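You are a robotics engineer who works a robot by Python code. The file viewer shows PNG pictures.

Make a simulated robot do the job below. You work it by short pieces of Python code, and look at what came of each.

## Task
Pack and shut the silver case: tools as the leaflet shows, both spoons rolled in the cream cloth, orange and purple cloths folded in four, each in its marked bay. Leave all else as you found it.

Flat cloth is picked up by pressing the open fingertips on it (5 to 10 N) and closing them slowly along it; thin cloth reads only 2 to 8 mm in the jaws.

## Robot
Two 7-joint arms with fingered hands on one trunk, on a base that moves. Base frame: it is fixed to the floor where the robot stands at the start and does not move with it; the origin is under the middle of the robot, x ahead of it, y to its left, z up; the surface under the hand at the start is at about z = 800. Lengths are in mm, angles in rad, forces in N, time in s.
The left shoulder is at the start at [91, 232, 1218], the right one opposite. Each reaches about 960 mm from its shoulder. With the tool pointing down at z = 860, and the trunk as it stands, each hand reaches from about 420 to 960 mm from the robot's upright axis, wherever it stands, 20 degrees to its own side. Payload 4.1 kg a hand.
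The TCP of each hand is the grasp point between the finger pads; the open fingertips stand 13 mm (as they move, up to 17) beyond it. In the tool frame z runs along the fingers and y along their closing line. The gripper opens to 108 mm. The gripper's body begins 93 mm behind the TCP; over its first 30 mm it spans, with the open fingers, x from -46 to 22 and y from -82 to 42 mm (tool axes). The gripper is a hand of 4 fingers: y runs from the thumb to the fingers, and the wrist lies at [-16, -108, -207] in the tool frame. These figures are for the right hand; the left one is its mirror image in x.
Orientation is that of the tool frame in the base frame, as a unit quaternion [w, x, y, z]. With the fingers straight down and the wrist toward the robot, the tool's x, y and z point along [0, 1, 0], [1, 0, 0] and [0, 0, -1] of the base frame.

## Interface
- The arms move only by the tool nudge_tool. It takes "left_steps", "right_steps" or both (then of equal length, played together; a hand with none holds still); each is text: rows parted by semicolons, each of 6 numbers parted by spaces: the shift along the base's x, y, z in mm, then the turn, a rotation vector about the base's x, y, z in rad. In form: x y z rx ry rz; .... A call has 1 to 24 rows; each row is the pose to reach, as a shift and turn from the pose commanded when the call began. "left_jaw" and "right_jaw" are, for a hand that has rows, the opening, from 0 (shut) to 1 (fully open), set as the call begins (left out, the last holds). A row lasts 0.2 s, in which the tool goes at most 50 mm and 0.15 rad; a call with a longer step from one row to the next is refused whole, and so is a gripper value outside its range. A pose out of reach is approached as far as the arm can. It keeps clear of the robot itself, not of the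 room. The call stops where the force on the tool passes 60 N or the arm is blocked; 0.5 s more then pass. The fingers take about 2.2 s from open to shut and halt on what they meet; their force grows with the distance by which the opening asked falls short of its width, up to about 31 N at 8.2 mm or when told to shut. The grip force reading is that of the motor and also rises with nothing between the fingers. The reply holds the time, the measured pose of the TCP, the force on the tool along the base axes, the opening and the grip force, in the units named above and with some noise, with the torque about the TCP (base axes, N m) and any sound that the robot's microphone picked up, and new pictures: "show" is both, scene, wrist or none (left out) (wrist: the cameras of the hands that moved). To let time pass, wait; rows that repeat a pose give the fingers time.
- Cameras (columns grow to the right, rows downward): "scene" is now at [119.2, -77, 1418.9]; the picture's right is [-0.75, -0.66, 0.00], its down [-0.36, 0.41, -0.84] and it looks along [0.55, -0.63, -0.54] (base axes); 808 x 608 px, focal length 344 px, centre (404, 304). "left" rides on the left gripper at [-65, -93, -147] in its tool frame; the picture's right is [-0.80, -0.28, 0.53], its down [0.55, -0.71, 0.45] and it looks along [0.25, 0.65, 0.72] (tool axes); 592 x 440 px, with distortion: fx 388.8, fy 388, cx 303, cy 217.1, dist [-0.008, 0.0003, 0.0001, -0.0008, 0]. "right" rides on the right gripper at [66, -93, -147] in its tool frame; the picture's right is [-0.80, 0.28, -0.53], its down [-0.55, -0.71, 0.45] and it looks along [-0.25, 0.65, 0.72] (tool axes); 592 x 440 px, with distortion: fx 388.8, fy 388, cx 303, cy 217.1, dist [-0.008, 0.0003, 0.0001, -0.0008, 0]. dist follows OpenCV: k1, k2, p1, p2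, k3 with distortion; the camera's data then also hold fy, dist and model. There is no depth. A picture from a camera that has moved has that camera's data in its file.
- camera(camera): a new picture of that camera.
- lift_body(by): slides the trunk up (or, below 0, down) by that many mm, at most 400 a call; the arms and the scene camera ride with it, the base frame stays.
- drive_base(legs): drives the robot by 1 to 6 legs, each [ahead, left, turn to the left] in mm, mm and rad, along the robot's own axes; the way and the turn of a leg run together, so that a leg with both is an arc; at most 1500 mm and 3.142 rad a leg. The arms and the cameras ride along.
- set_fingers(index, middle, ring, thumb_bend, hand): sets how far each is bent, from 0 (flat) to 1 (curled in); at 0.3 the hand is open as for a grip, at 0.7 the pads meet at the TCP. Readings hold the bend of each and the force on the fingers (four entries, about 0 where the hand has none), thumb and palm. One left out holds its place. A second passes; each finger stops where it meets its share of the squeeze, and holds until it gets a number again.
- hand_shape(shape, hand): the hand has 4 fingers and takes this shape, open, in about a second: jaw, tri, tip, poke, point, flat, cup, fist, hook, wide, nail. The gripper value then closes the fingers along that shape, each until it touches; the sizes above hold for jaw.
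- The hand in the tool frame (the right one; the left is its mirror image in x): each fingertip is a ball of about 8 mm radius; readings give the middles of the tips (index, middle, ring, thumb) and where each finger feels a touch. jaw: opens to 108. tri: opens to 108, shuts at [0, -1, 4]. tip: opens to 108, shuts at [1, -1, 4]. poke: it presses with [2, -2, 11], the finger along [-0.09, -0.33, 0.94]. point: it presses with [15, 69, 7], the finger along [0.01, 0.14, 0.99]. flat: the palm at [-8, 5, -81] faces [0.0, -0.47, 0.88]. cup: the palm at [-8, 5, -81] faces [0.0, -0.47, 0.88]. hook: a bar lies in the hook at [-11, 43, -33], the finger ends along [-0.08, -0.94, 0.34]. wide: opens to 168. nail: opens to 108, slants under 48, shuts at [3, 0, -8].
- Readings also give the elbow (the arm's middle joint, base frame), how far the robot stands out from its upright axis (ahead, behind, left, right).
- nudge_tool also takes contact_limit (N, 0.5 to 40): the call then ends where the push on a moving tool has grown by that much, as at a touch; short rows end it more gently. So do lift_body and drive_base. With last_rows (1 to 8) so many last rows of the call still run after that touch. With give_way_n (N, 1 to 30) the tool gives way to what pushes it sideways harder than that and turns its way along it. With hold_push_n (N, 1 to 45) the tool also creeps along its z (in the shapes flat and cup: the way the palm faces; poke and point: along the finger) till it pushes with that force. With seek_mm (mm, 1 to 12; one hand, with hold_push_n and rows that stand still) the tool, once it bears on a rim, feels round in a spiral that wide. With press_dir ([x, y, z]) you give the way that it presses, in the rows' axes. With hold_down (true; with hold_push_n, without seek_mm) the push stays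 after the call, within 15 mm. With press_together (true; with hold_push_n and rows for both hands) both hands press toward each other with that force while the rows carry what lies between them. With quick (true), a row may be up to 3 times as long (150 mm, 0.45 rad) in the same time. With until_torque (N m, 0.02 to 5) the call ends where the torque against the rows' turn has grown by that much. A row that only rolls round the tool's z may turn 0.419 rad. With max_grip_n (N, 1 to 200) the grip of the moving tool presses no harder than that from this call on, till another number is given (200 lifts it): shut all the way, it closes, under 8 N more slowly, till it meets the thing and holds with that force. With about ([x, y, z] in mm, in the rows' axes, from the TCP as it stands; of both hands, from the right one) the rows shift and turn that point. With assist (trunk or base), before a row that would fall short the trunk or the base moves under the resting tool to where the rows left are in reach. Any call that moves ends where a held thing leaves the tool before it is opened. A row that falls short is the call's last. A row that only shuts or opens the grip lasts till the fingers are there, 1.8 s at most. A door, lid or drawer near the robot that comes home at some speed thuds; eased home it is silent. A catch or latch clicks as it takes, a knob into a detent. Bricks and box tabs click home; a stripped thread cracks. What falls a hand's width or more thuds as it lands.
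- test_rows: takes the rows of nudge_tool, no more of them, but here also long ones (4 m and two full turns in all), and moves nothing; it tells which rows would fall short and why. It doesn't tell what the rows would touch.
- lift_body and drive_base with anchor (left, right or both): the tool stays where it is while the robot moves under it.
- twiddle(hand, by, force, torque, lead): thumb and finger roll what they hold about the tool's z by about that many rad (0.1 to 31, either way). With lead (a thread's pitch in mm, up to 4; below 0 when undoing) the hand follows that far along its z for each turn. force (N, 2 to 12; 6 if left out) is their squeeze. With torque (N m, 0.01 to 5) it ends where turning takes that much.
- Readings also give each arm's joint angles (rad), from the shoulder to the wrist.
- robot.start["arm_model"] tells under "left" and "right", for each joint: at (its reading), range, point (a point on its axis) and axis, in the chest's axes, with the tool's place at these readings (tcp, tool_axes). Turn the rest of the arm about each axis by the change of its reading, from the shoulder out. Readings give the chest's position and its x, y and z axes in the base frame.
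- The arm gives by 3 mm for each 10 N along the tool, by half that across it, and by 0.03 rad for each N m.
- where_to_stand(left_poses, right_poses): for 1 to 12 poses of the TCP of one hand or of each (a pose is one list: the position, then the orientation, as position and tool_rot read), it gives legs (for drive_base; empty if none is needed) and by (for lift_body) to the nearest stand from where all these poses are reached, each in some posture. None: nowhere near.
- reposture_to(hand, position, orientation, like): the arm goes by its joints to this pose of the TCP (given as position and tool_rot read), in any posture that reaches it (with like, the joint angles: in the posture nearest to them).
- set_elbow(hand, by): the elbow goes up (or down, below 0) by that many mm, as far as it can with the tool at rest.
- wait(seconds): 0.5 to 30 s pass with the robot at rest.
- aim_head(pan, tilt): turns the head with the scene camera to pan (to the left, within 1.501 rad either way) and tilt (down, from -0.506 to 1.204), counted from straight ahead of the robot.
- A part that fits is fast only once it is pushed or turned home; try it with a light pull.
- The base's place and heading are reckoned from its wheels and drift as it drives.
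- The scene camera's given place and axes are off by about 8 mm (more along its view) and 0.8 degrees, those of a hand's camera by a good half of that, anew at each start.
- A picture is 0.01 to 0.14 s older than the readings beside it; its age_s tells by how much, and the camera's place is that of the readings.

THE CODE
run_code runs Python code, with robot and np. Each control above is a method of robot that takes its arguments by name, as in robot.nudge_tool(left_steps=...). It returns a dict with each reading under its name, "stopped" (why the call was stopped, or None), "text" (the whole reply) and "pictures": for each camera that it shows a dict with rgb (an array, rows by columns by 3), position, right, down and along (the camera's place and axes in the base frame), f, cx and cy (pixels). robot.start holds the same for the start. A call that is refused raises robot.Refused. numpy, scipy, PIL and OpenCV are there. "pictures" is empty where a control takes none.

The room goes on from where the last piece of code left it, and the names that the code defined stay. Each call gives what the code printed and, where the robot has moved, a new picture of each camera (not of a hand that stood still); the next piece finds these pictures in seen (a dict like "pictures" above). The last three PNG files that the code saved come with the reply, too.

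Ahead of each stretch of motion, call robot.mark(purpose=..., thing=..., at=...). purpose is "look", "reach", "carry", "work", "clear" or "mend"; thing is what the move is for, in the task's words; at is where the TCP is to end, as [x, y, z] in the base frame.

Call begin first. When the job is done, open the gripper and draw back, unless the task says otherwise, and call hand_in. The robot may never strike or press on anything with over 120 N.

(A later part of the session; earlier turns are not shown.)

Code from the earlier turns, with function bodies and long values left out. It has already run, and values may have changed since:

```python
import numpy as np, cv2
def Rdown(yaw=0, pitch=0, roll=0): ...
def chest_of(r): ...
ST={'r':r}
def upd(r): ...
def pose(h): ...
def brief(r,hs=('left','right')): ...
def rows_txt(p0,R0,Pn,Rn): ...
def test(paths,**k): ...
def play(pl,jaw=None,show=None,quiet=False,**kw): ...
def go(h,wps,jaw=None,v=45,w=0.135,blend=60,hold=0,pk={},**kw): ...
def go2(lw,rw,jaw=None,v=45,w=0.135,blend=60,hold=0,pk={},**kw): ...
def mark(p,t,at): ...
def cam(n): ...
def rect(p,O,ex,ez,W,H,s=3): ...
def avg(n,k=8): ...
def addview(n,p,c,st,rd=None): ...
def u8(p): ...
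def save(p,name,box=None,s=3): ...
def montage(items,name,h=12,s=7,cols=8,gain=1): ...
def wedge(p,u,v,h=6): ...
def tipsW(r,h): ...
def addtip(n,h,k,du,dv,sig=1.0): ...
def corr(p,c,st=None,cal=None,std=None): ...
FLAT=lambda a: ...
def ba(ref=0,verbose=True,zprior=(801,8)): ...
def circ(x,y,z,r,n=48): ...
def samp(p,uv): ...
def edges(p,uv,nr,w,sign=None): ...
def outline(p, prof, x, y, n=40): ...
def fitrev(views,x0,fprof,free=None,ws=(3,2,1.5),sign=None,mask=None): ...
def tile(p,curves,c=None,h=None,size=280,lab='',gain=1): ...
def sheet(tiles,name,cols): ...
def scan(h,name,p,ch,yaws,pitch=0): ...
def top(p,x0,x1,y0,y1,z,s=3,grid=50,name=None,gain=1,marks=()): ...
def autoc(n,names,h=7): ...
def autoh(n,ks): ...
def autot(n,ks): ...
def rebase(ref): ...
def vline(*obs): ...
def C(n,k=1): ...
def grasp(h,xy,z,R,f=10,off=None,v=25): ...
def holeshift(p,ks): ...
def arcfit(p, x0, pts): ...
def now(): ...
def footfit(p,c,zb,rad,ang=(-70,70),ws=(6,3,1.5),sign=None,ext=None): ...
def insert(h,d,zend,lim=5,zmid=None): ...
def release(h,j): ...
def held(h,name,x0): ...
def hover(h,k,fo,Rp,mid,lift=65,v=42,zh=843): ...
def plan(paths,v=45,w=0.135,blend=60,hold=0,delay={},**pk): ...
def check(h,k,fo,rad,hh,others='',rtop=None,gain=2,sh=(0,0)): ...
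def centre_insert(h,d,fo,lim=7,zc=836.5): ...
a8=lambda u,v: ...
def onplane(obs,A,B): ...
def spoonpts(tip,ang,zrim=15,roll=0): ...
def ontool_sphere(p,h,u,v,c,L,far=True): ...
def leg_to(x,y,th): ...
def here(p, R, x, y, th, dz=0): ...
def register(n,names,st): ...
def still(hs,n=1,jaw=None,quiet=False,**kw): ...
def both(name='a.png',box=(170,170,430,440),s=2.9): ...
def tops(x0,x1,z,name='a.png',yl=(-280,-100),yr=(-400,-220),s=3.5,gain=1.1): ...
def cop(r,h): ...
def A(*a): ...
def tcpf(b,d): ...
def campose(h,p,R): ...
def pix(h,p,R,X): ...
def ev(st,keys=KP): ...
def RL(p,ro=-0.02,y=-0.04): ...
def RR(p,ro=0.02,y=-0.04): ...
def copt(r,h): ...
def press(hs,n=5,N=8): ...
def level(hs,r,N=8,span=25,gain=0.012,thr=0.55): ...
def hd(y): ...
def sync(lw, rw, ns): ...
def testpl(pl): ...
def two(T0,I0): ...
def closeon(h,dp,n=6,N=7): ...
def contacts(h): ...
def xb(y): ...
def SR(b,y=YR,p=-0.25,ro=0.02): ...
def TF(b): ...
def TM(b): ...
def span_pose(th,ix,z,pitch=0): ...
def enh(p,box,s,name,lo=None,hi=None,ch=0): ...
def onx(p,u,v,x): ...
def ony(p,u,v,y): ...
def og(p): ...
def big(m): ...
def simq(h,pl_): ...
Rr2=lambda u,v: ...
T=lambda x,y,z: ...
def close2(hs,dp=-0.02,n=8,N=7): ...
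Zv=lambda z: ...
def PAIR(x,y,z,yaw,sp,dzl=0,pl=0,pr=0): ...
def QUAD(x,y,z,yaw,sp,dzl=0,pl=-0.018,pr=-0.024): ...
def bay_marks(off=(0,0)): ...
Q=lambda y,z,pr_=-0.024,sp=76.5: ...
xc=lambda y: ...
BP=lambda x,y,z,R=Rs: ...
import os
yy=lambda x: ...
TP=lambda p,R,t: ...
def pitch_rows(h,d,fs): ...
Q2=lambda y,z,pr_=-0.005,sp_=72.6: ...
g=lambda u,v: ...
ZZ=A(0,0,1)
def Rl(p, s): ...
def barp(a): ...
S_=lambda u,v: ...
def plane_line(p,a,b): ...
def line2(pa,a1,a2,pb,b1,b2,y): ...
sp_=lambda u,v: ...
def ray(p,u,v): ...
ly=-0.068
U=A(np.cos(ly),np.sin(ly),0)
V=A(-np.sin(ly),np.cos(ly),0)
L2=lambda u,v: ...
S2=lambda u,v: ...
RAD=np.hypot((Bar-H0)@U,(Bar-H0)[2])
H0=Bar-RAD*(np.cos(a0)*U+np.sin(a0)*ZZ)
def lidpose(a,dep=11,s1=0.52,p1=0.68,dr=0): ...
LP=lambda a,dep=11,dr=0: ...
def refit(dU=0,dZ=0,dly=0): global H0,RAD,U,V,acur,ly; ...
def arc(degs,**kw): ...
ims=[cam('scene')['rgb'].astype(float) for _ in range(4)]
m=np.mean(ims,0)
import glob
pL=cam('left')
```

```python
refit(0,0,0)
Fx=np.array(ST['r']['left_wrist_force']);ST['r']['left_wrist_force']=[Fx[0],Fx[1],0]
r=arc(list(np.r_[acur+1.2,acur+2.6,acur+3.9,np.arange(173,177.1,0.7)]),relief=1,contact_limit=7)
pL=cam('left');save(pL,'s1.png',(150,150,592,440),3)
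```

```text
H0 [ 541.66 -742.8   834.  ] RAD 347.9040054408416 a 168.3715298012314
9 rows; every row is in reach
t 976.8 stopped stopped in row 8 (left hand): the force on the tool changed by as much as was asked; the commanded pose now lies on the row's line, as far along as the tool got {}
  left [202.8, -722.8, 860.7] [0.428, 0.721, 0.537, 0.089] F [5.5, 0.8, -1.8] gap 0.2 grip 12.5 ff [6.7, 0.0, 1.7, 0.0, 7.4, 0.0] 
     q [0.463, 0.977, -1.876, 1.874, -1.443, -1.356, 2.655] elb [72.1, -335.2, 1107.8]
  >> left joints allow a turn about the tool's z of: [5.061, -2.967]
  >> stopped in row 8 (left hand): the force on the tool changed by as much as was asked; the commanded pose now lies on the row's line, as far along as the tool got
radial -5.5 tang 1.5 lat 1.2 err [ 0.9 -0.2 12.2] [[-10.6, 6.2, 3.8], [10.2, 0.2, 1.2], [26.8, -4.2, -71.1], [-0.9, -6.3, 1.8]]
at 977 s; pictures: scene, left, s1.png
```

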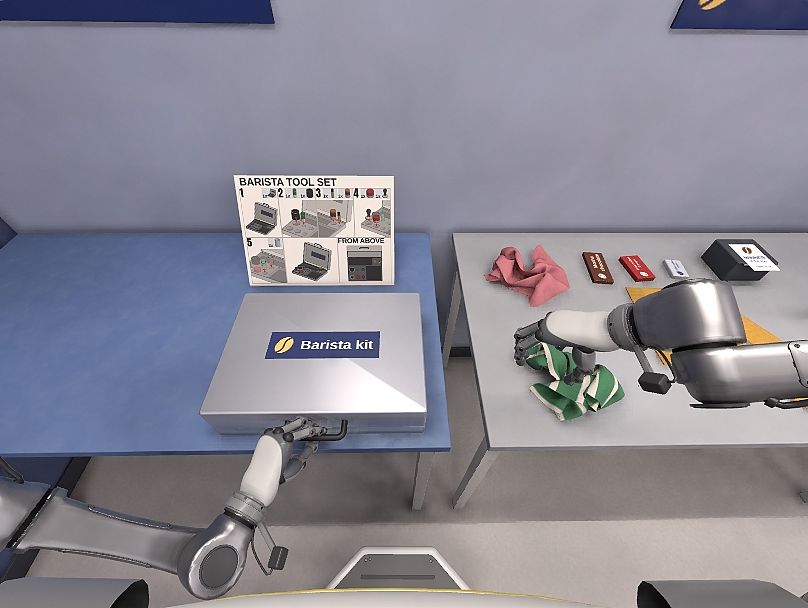

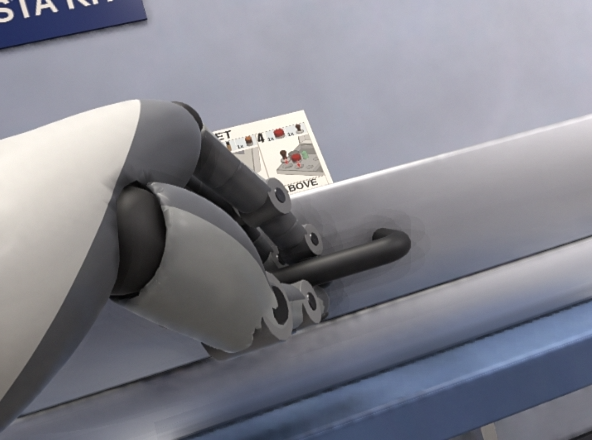

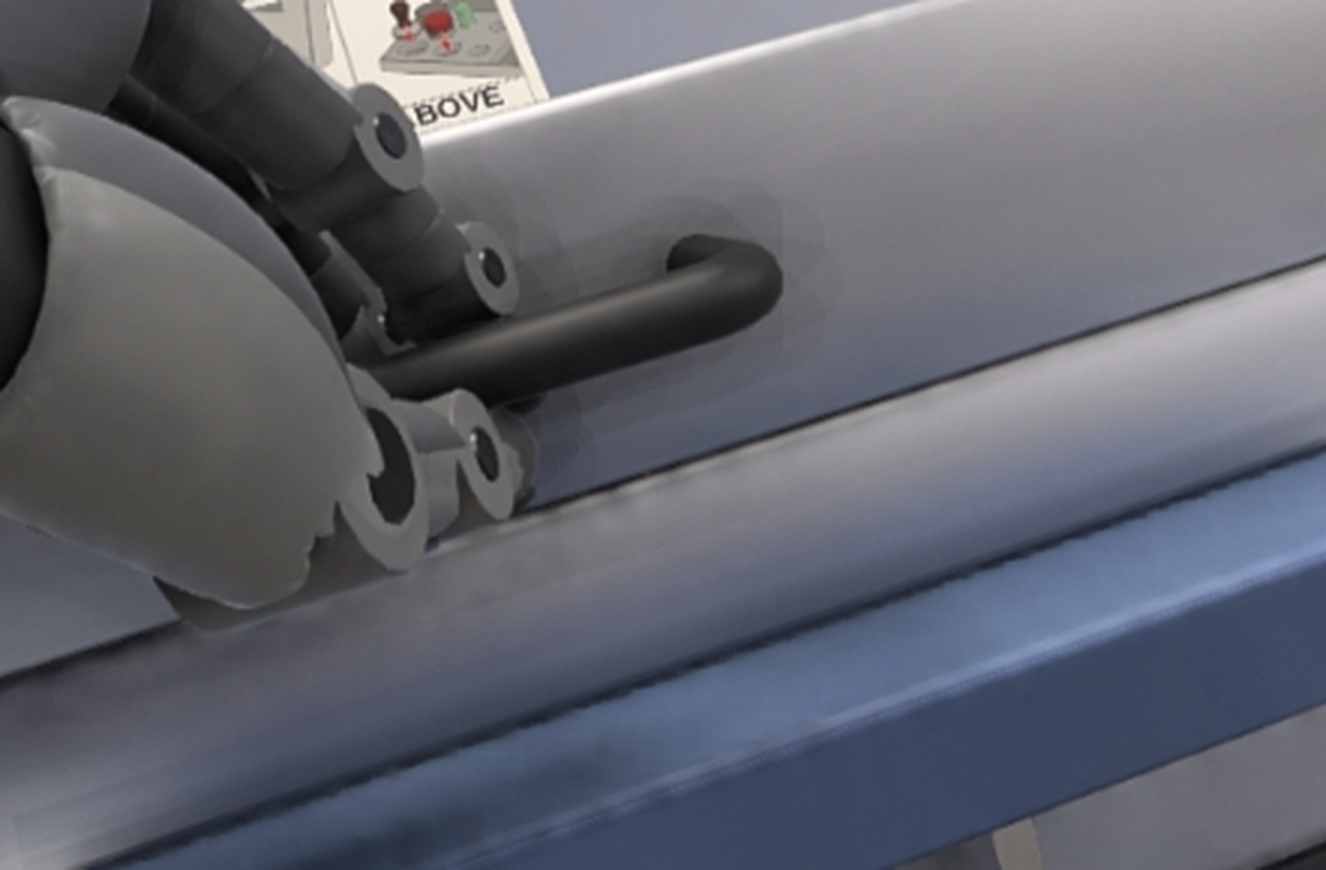

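```python
r=upd(robot.nudge_tool(left_steps='1 0 -1.5 0 0 0; 1.3 0 -3 0 0 0; 1.3 0 -4.5 0 0 0; 1.3 0 -4.5 0 0 0'))
brief(r,('left',));print(r['left_fingertips'])
pL=cam('left');save(pL,'s1.png',(150,150,592,440),3)
```

```text
t 978.1 stopped None {}
  left [201.8, -721.8, 860.9] [0.426, 0.723, 0.536, 0.092] F [1.8, -1.1, 11.1] gap 0.1 grip 12.4 ff [6.9, 0.0, 10.1, 0.1, 6.0, 0.1] 
     q [0.463, 0.977, -1.873, 1.871, -1.44, -1.354, 2.649] elb [68.0, -334.0, 1105.9]
  >> left joints allow a turn about the tool's z of: [5.061, -3.142]
[[-10.6, 6.2, 3.8], [10.2, 0.2, 1.2], [26.5, -4.0, -71.0], [-2.9, -5.9, 1.4]]
at 978 s; pictures: scene, s1.png
```

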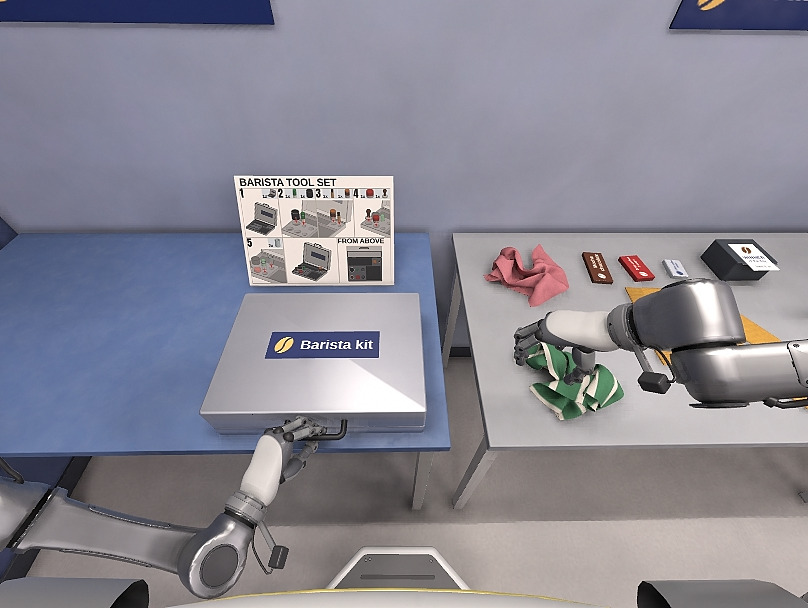

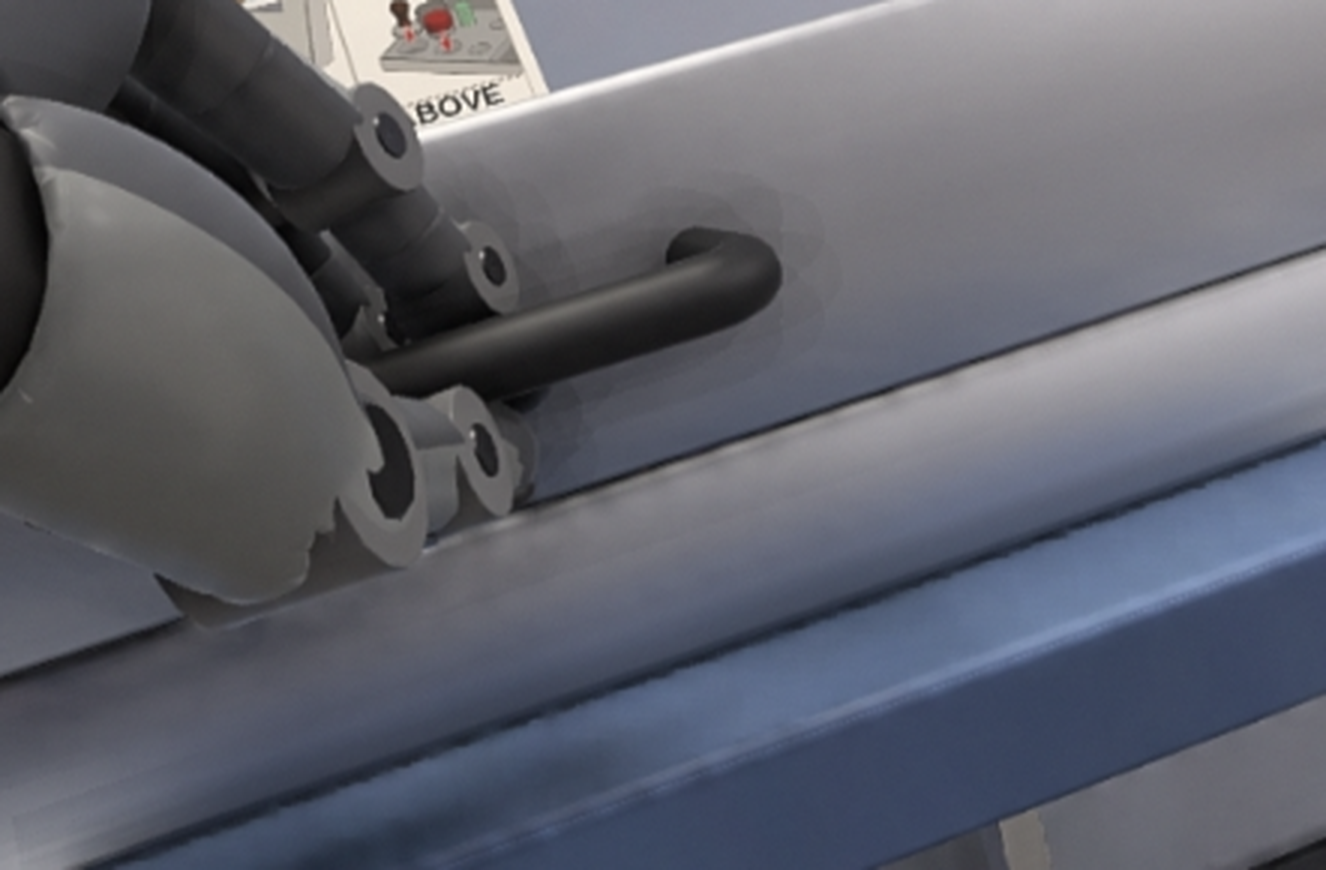

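```python
p0,R0=pose('left');zt=R0[:,2]
dd=[2,4.5,9,20,40];P=np.array([p0-zt*x+A(0,0,3.5) for x in dd])
pl={'left':(P,np.array([R0]*len(dd)))}
endp=A(185,-560,1000);Rend=Rdown(-0.75,0.2,-0.15)
t=robot.test_rows(left_steps=rows_txt(p0,R0,np.array([P[-1],A(172,-650,935),endp]),np.array([R0,Rl(0.6,0.5),Rend])));print(t['text'][:300])
mark('clear','silver case lid handle',endp)
if 'every row' in t['text']:
    r=play(pl,jaw={'left':0.24},max_grip_n=200,quiet=True);print(r['stopped'],r['left_wrist_force'],r['left_finger forces'],r['left_finger_gap'])
    if not r['stopped'] and np.linalg.norm(r['left_wrist_force'])<2:
        pl=sync([(A(172,-650,935),Rl(0.6,0.5)),(endp,Rend)],[(pose('right')[0]+A(0,0,0),pose('right')[1])]*2,[3,7])
        if testpl(pl): r=play(pl,jaw={'left':1.0,'right':1.0})
pR=cam('right');save(pR,'s2.png',(60,0,460,240),3.5)
```

```text
every row is in reach
left fingertips at the last pose, as now bent (base frame): [[185.0, -574.0, 995.0], [193.0, -555.0, 994.0], [199.0, -522.0, 1060.0], [181.0, -560.0, 994.0]]
None [0.0, -0.2, -0.7] [0.0, 0.0, 0.1, 0.0, 0.0, 0.1] 26.1
13 rows; every row is in reach
t 984.8 stopped None {}
  left [186.8, -561.2, 999.0] [0.122, 0.906, 0.405, -0.029] F [0.1, 0.2, -0.9] gap 107.4 grip 0.1 ff [0.1, 0.0, 0.1, 0.0, 0.0, 0.0] 
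     q [-0.618, 1.599, -0.103, 2.231, -1.173, 0.199, 2.426] elb [-111.5, -230.5, 1325.8]
  right [225.2, -1137.6, 1011.4] [-0.002, 0.352, 0.936, -0.004] F [-0.1, 1.2, -0.9] gap 103.7 grip 0.0 ff [0.0, 0.1, 0.0, 0.0, 0.0, 0.0] 
     q [1.381, 1.578, -2.049, 2.468, 0.543, -0.37, 0.775] elb [-22.1, -1450.5, 1399.1]
  >> left joints allow a turn about the tool's z of: [4.189, -0.175]
  >> right joints allow a turn about the tool's z of: [0.524, -0.349]
at 985 s; pictures: scene, right, left, s2.png
```

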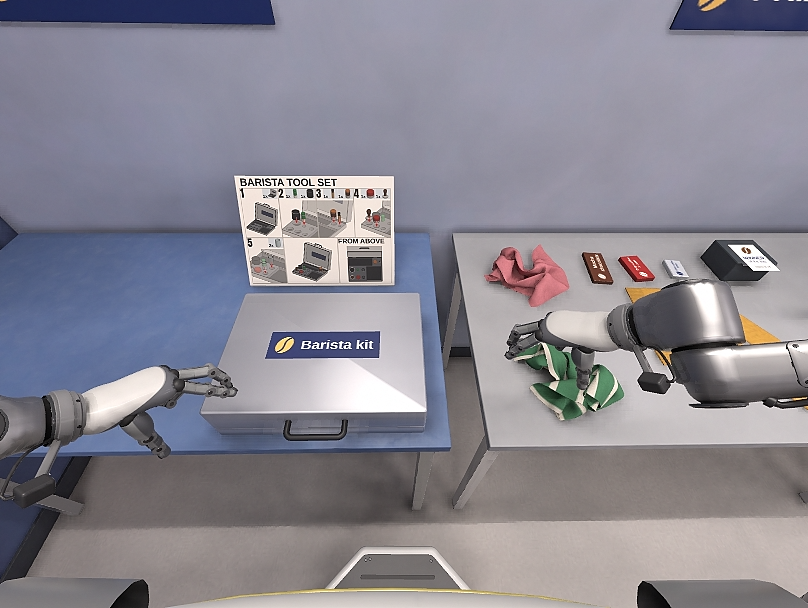

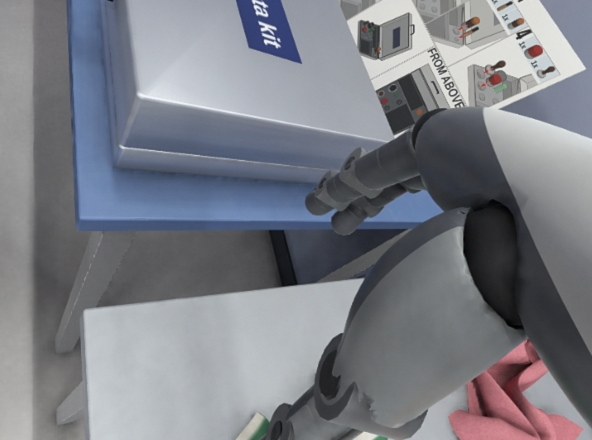

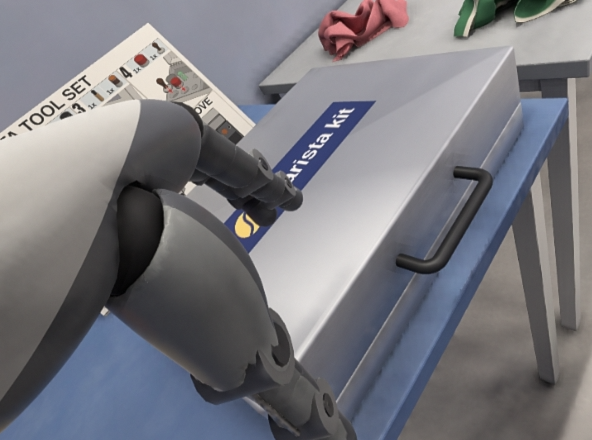

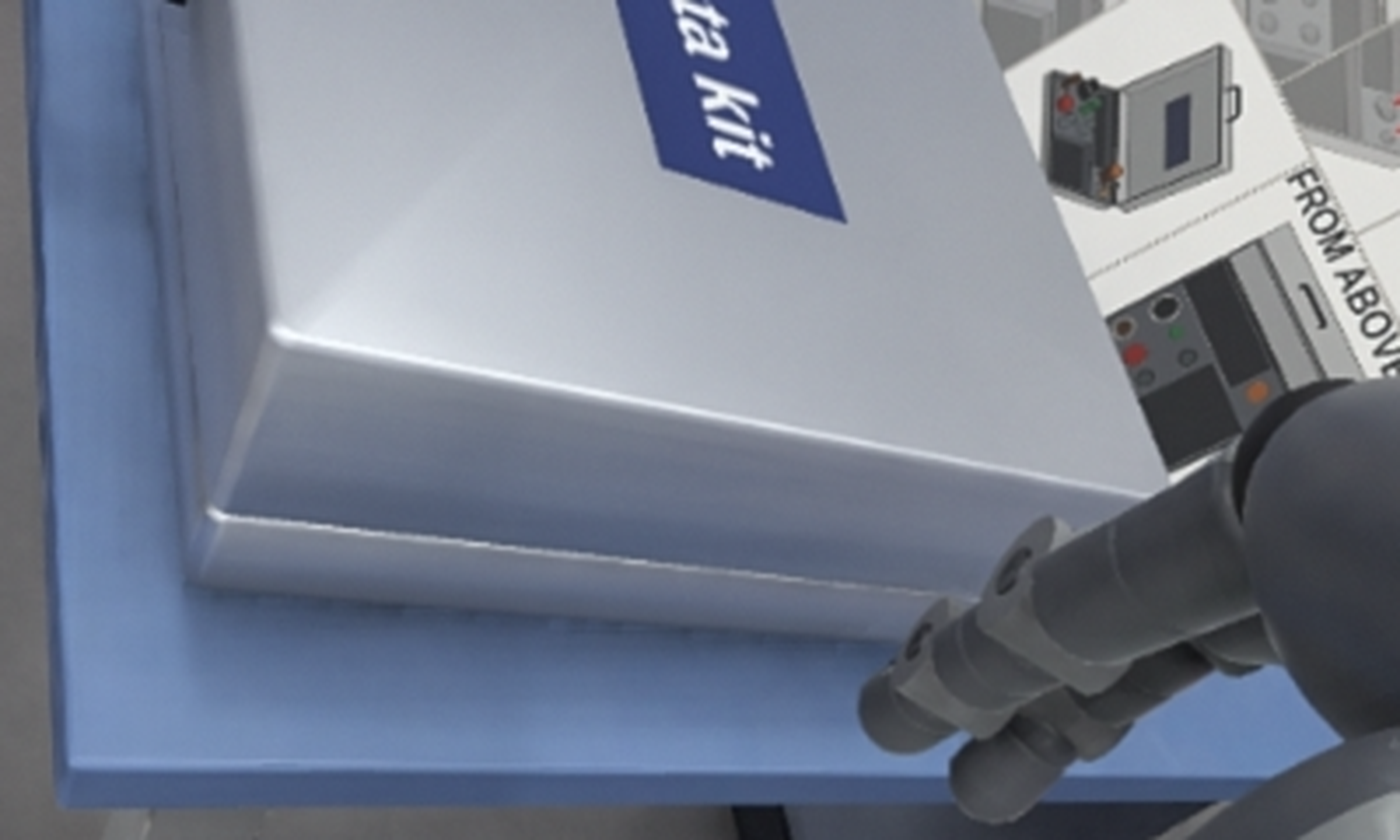

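Request:
hand_in()

```text
Handed in.
```

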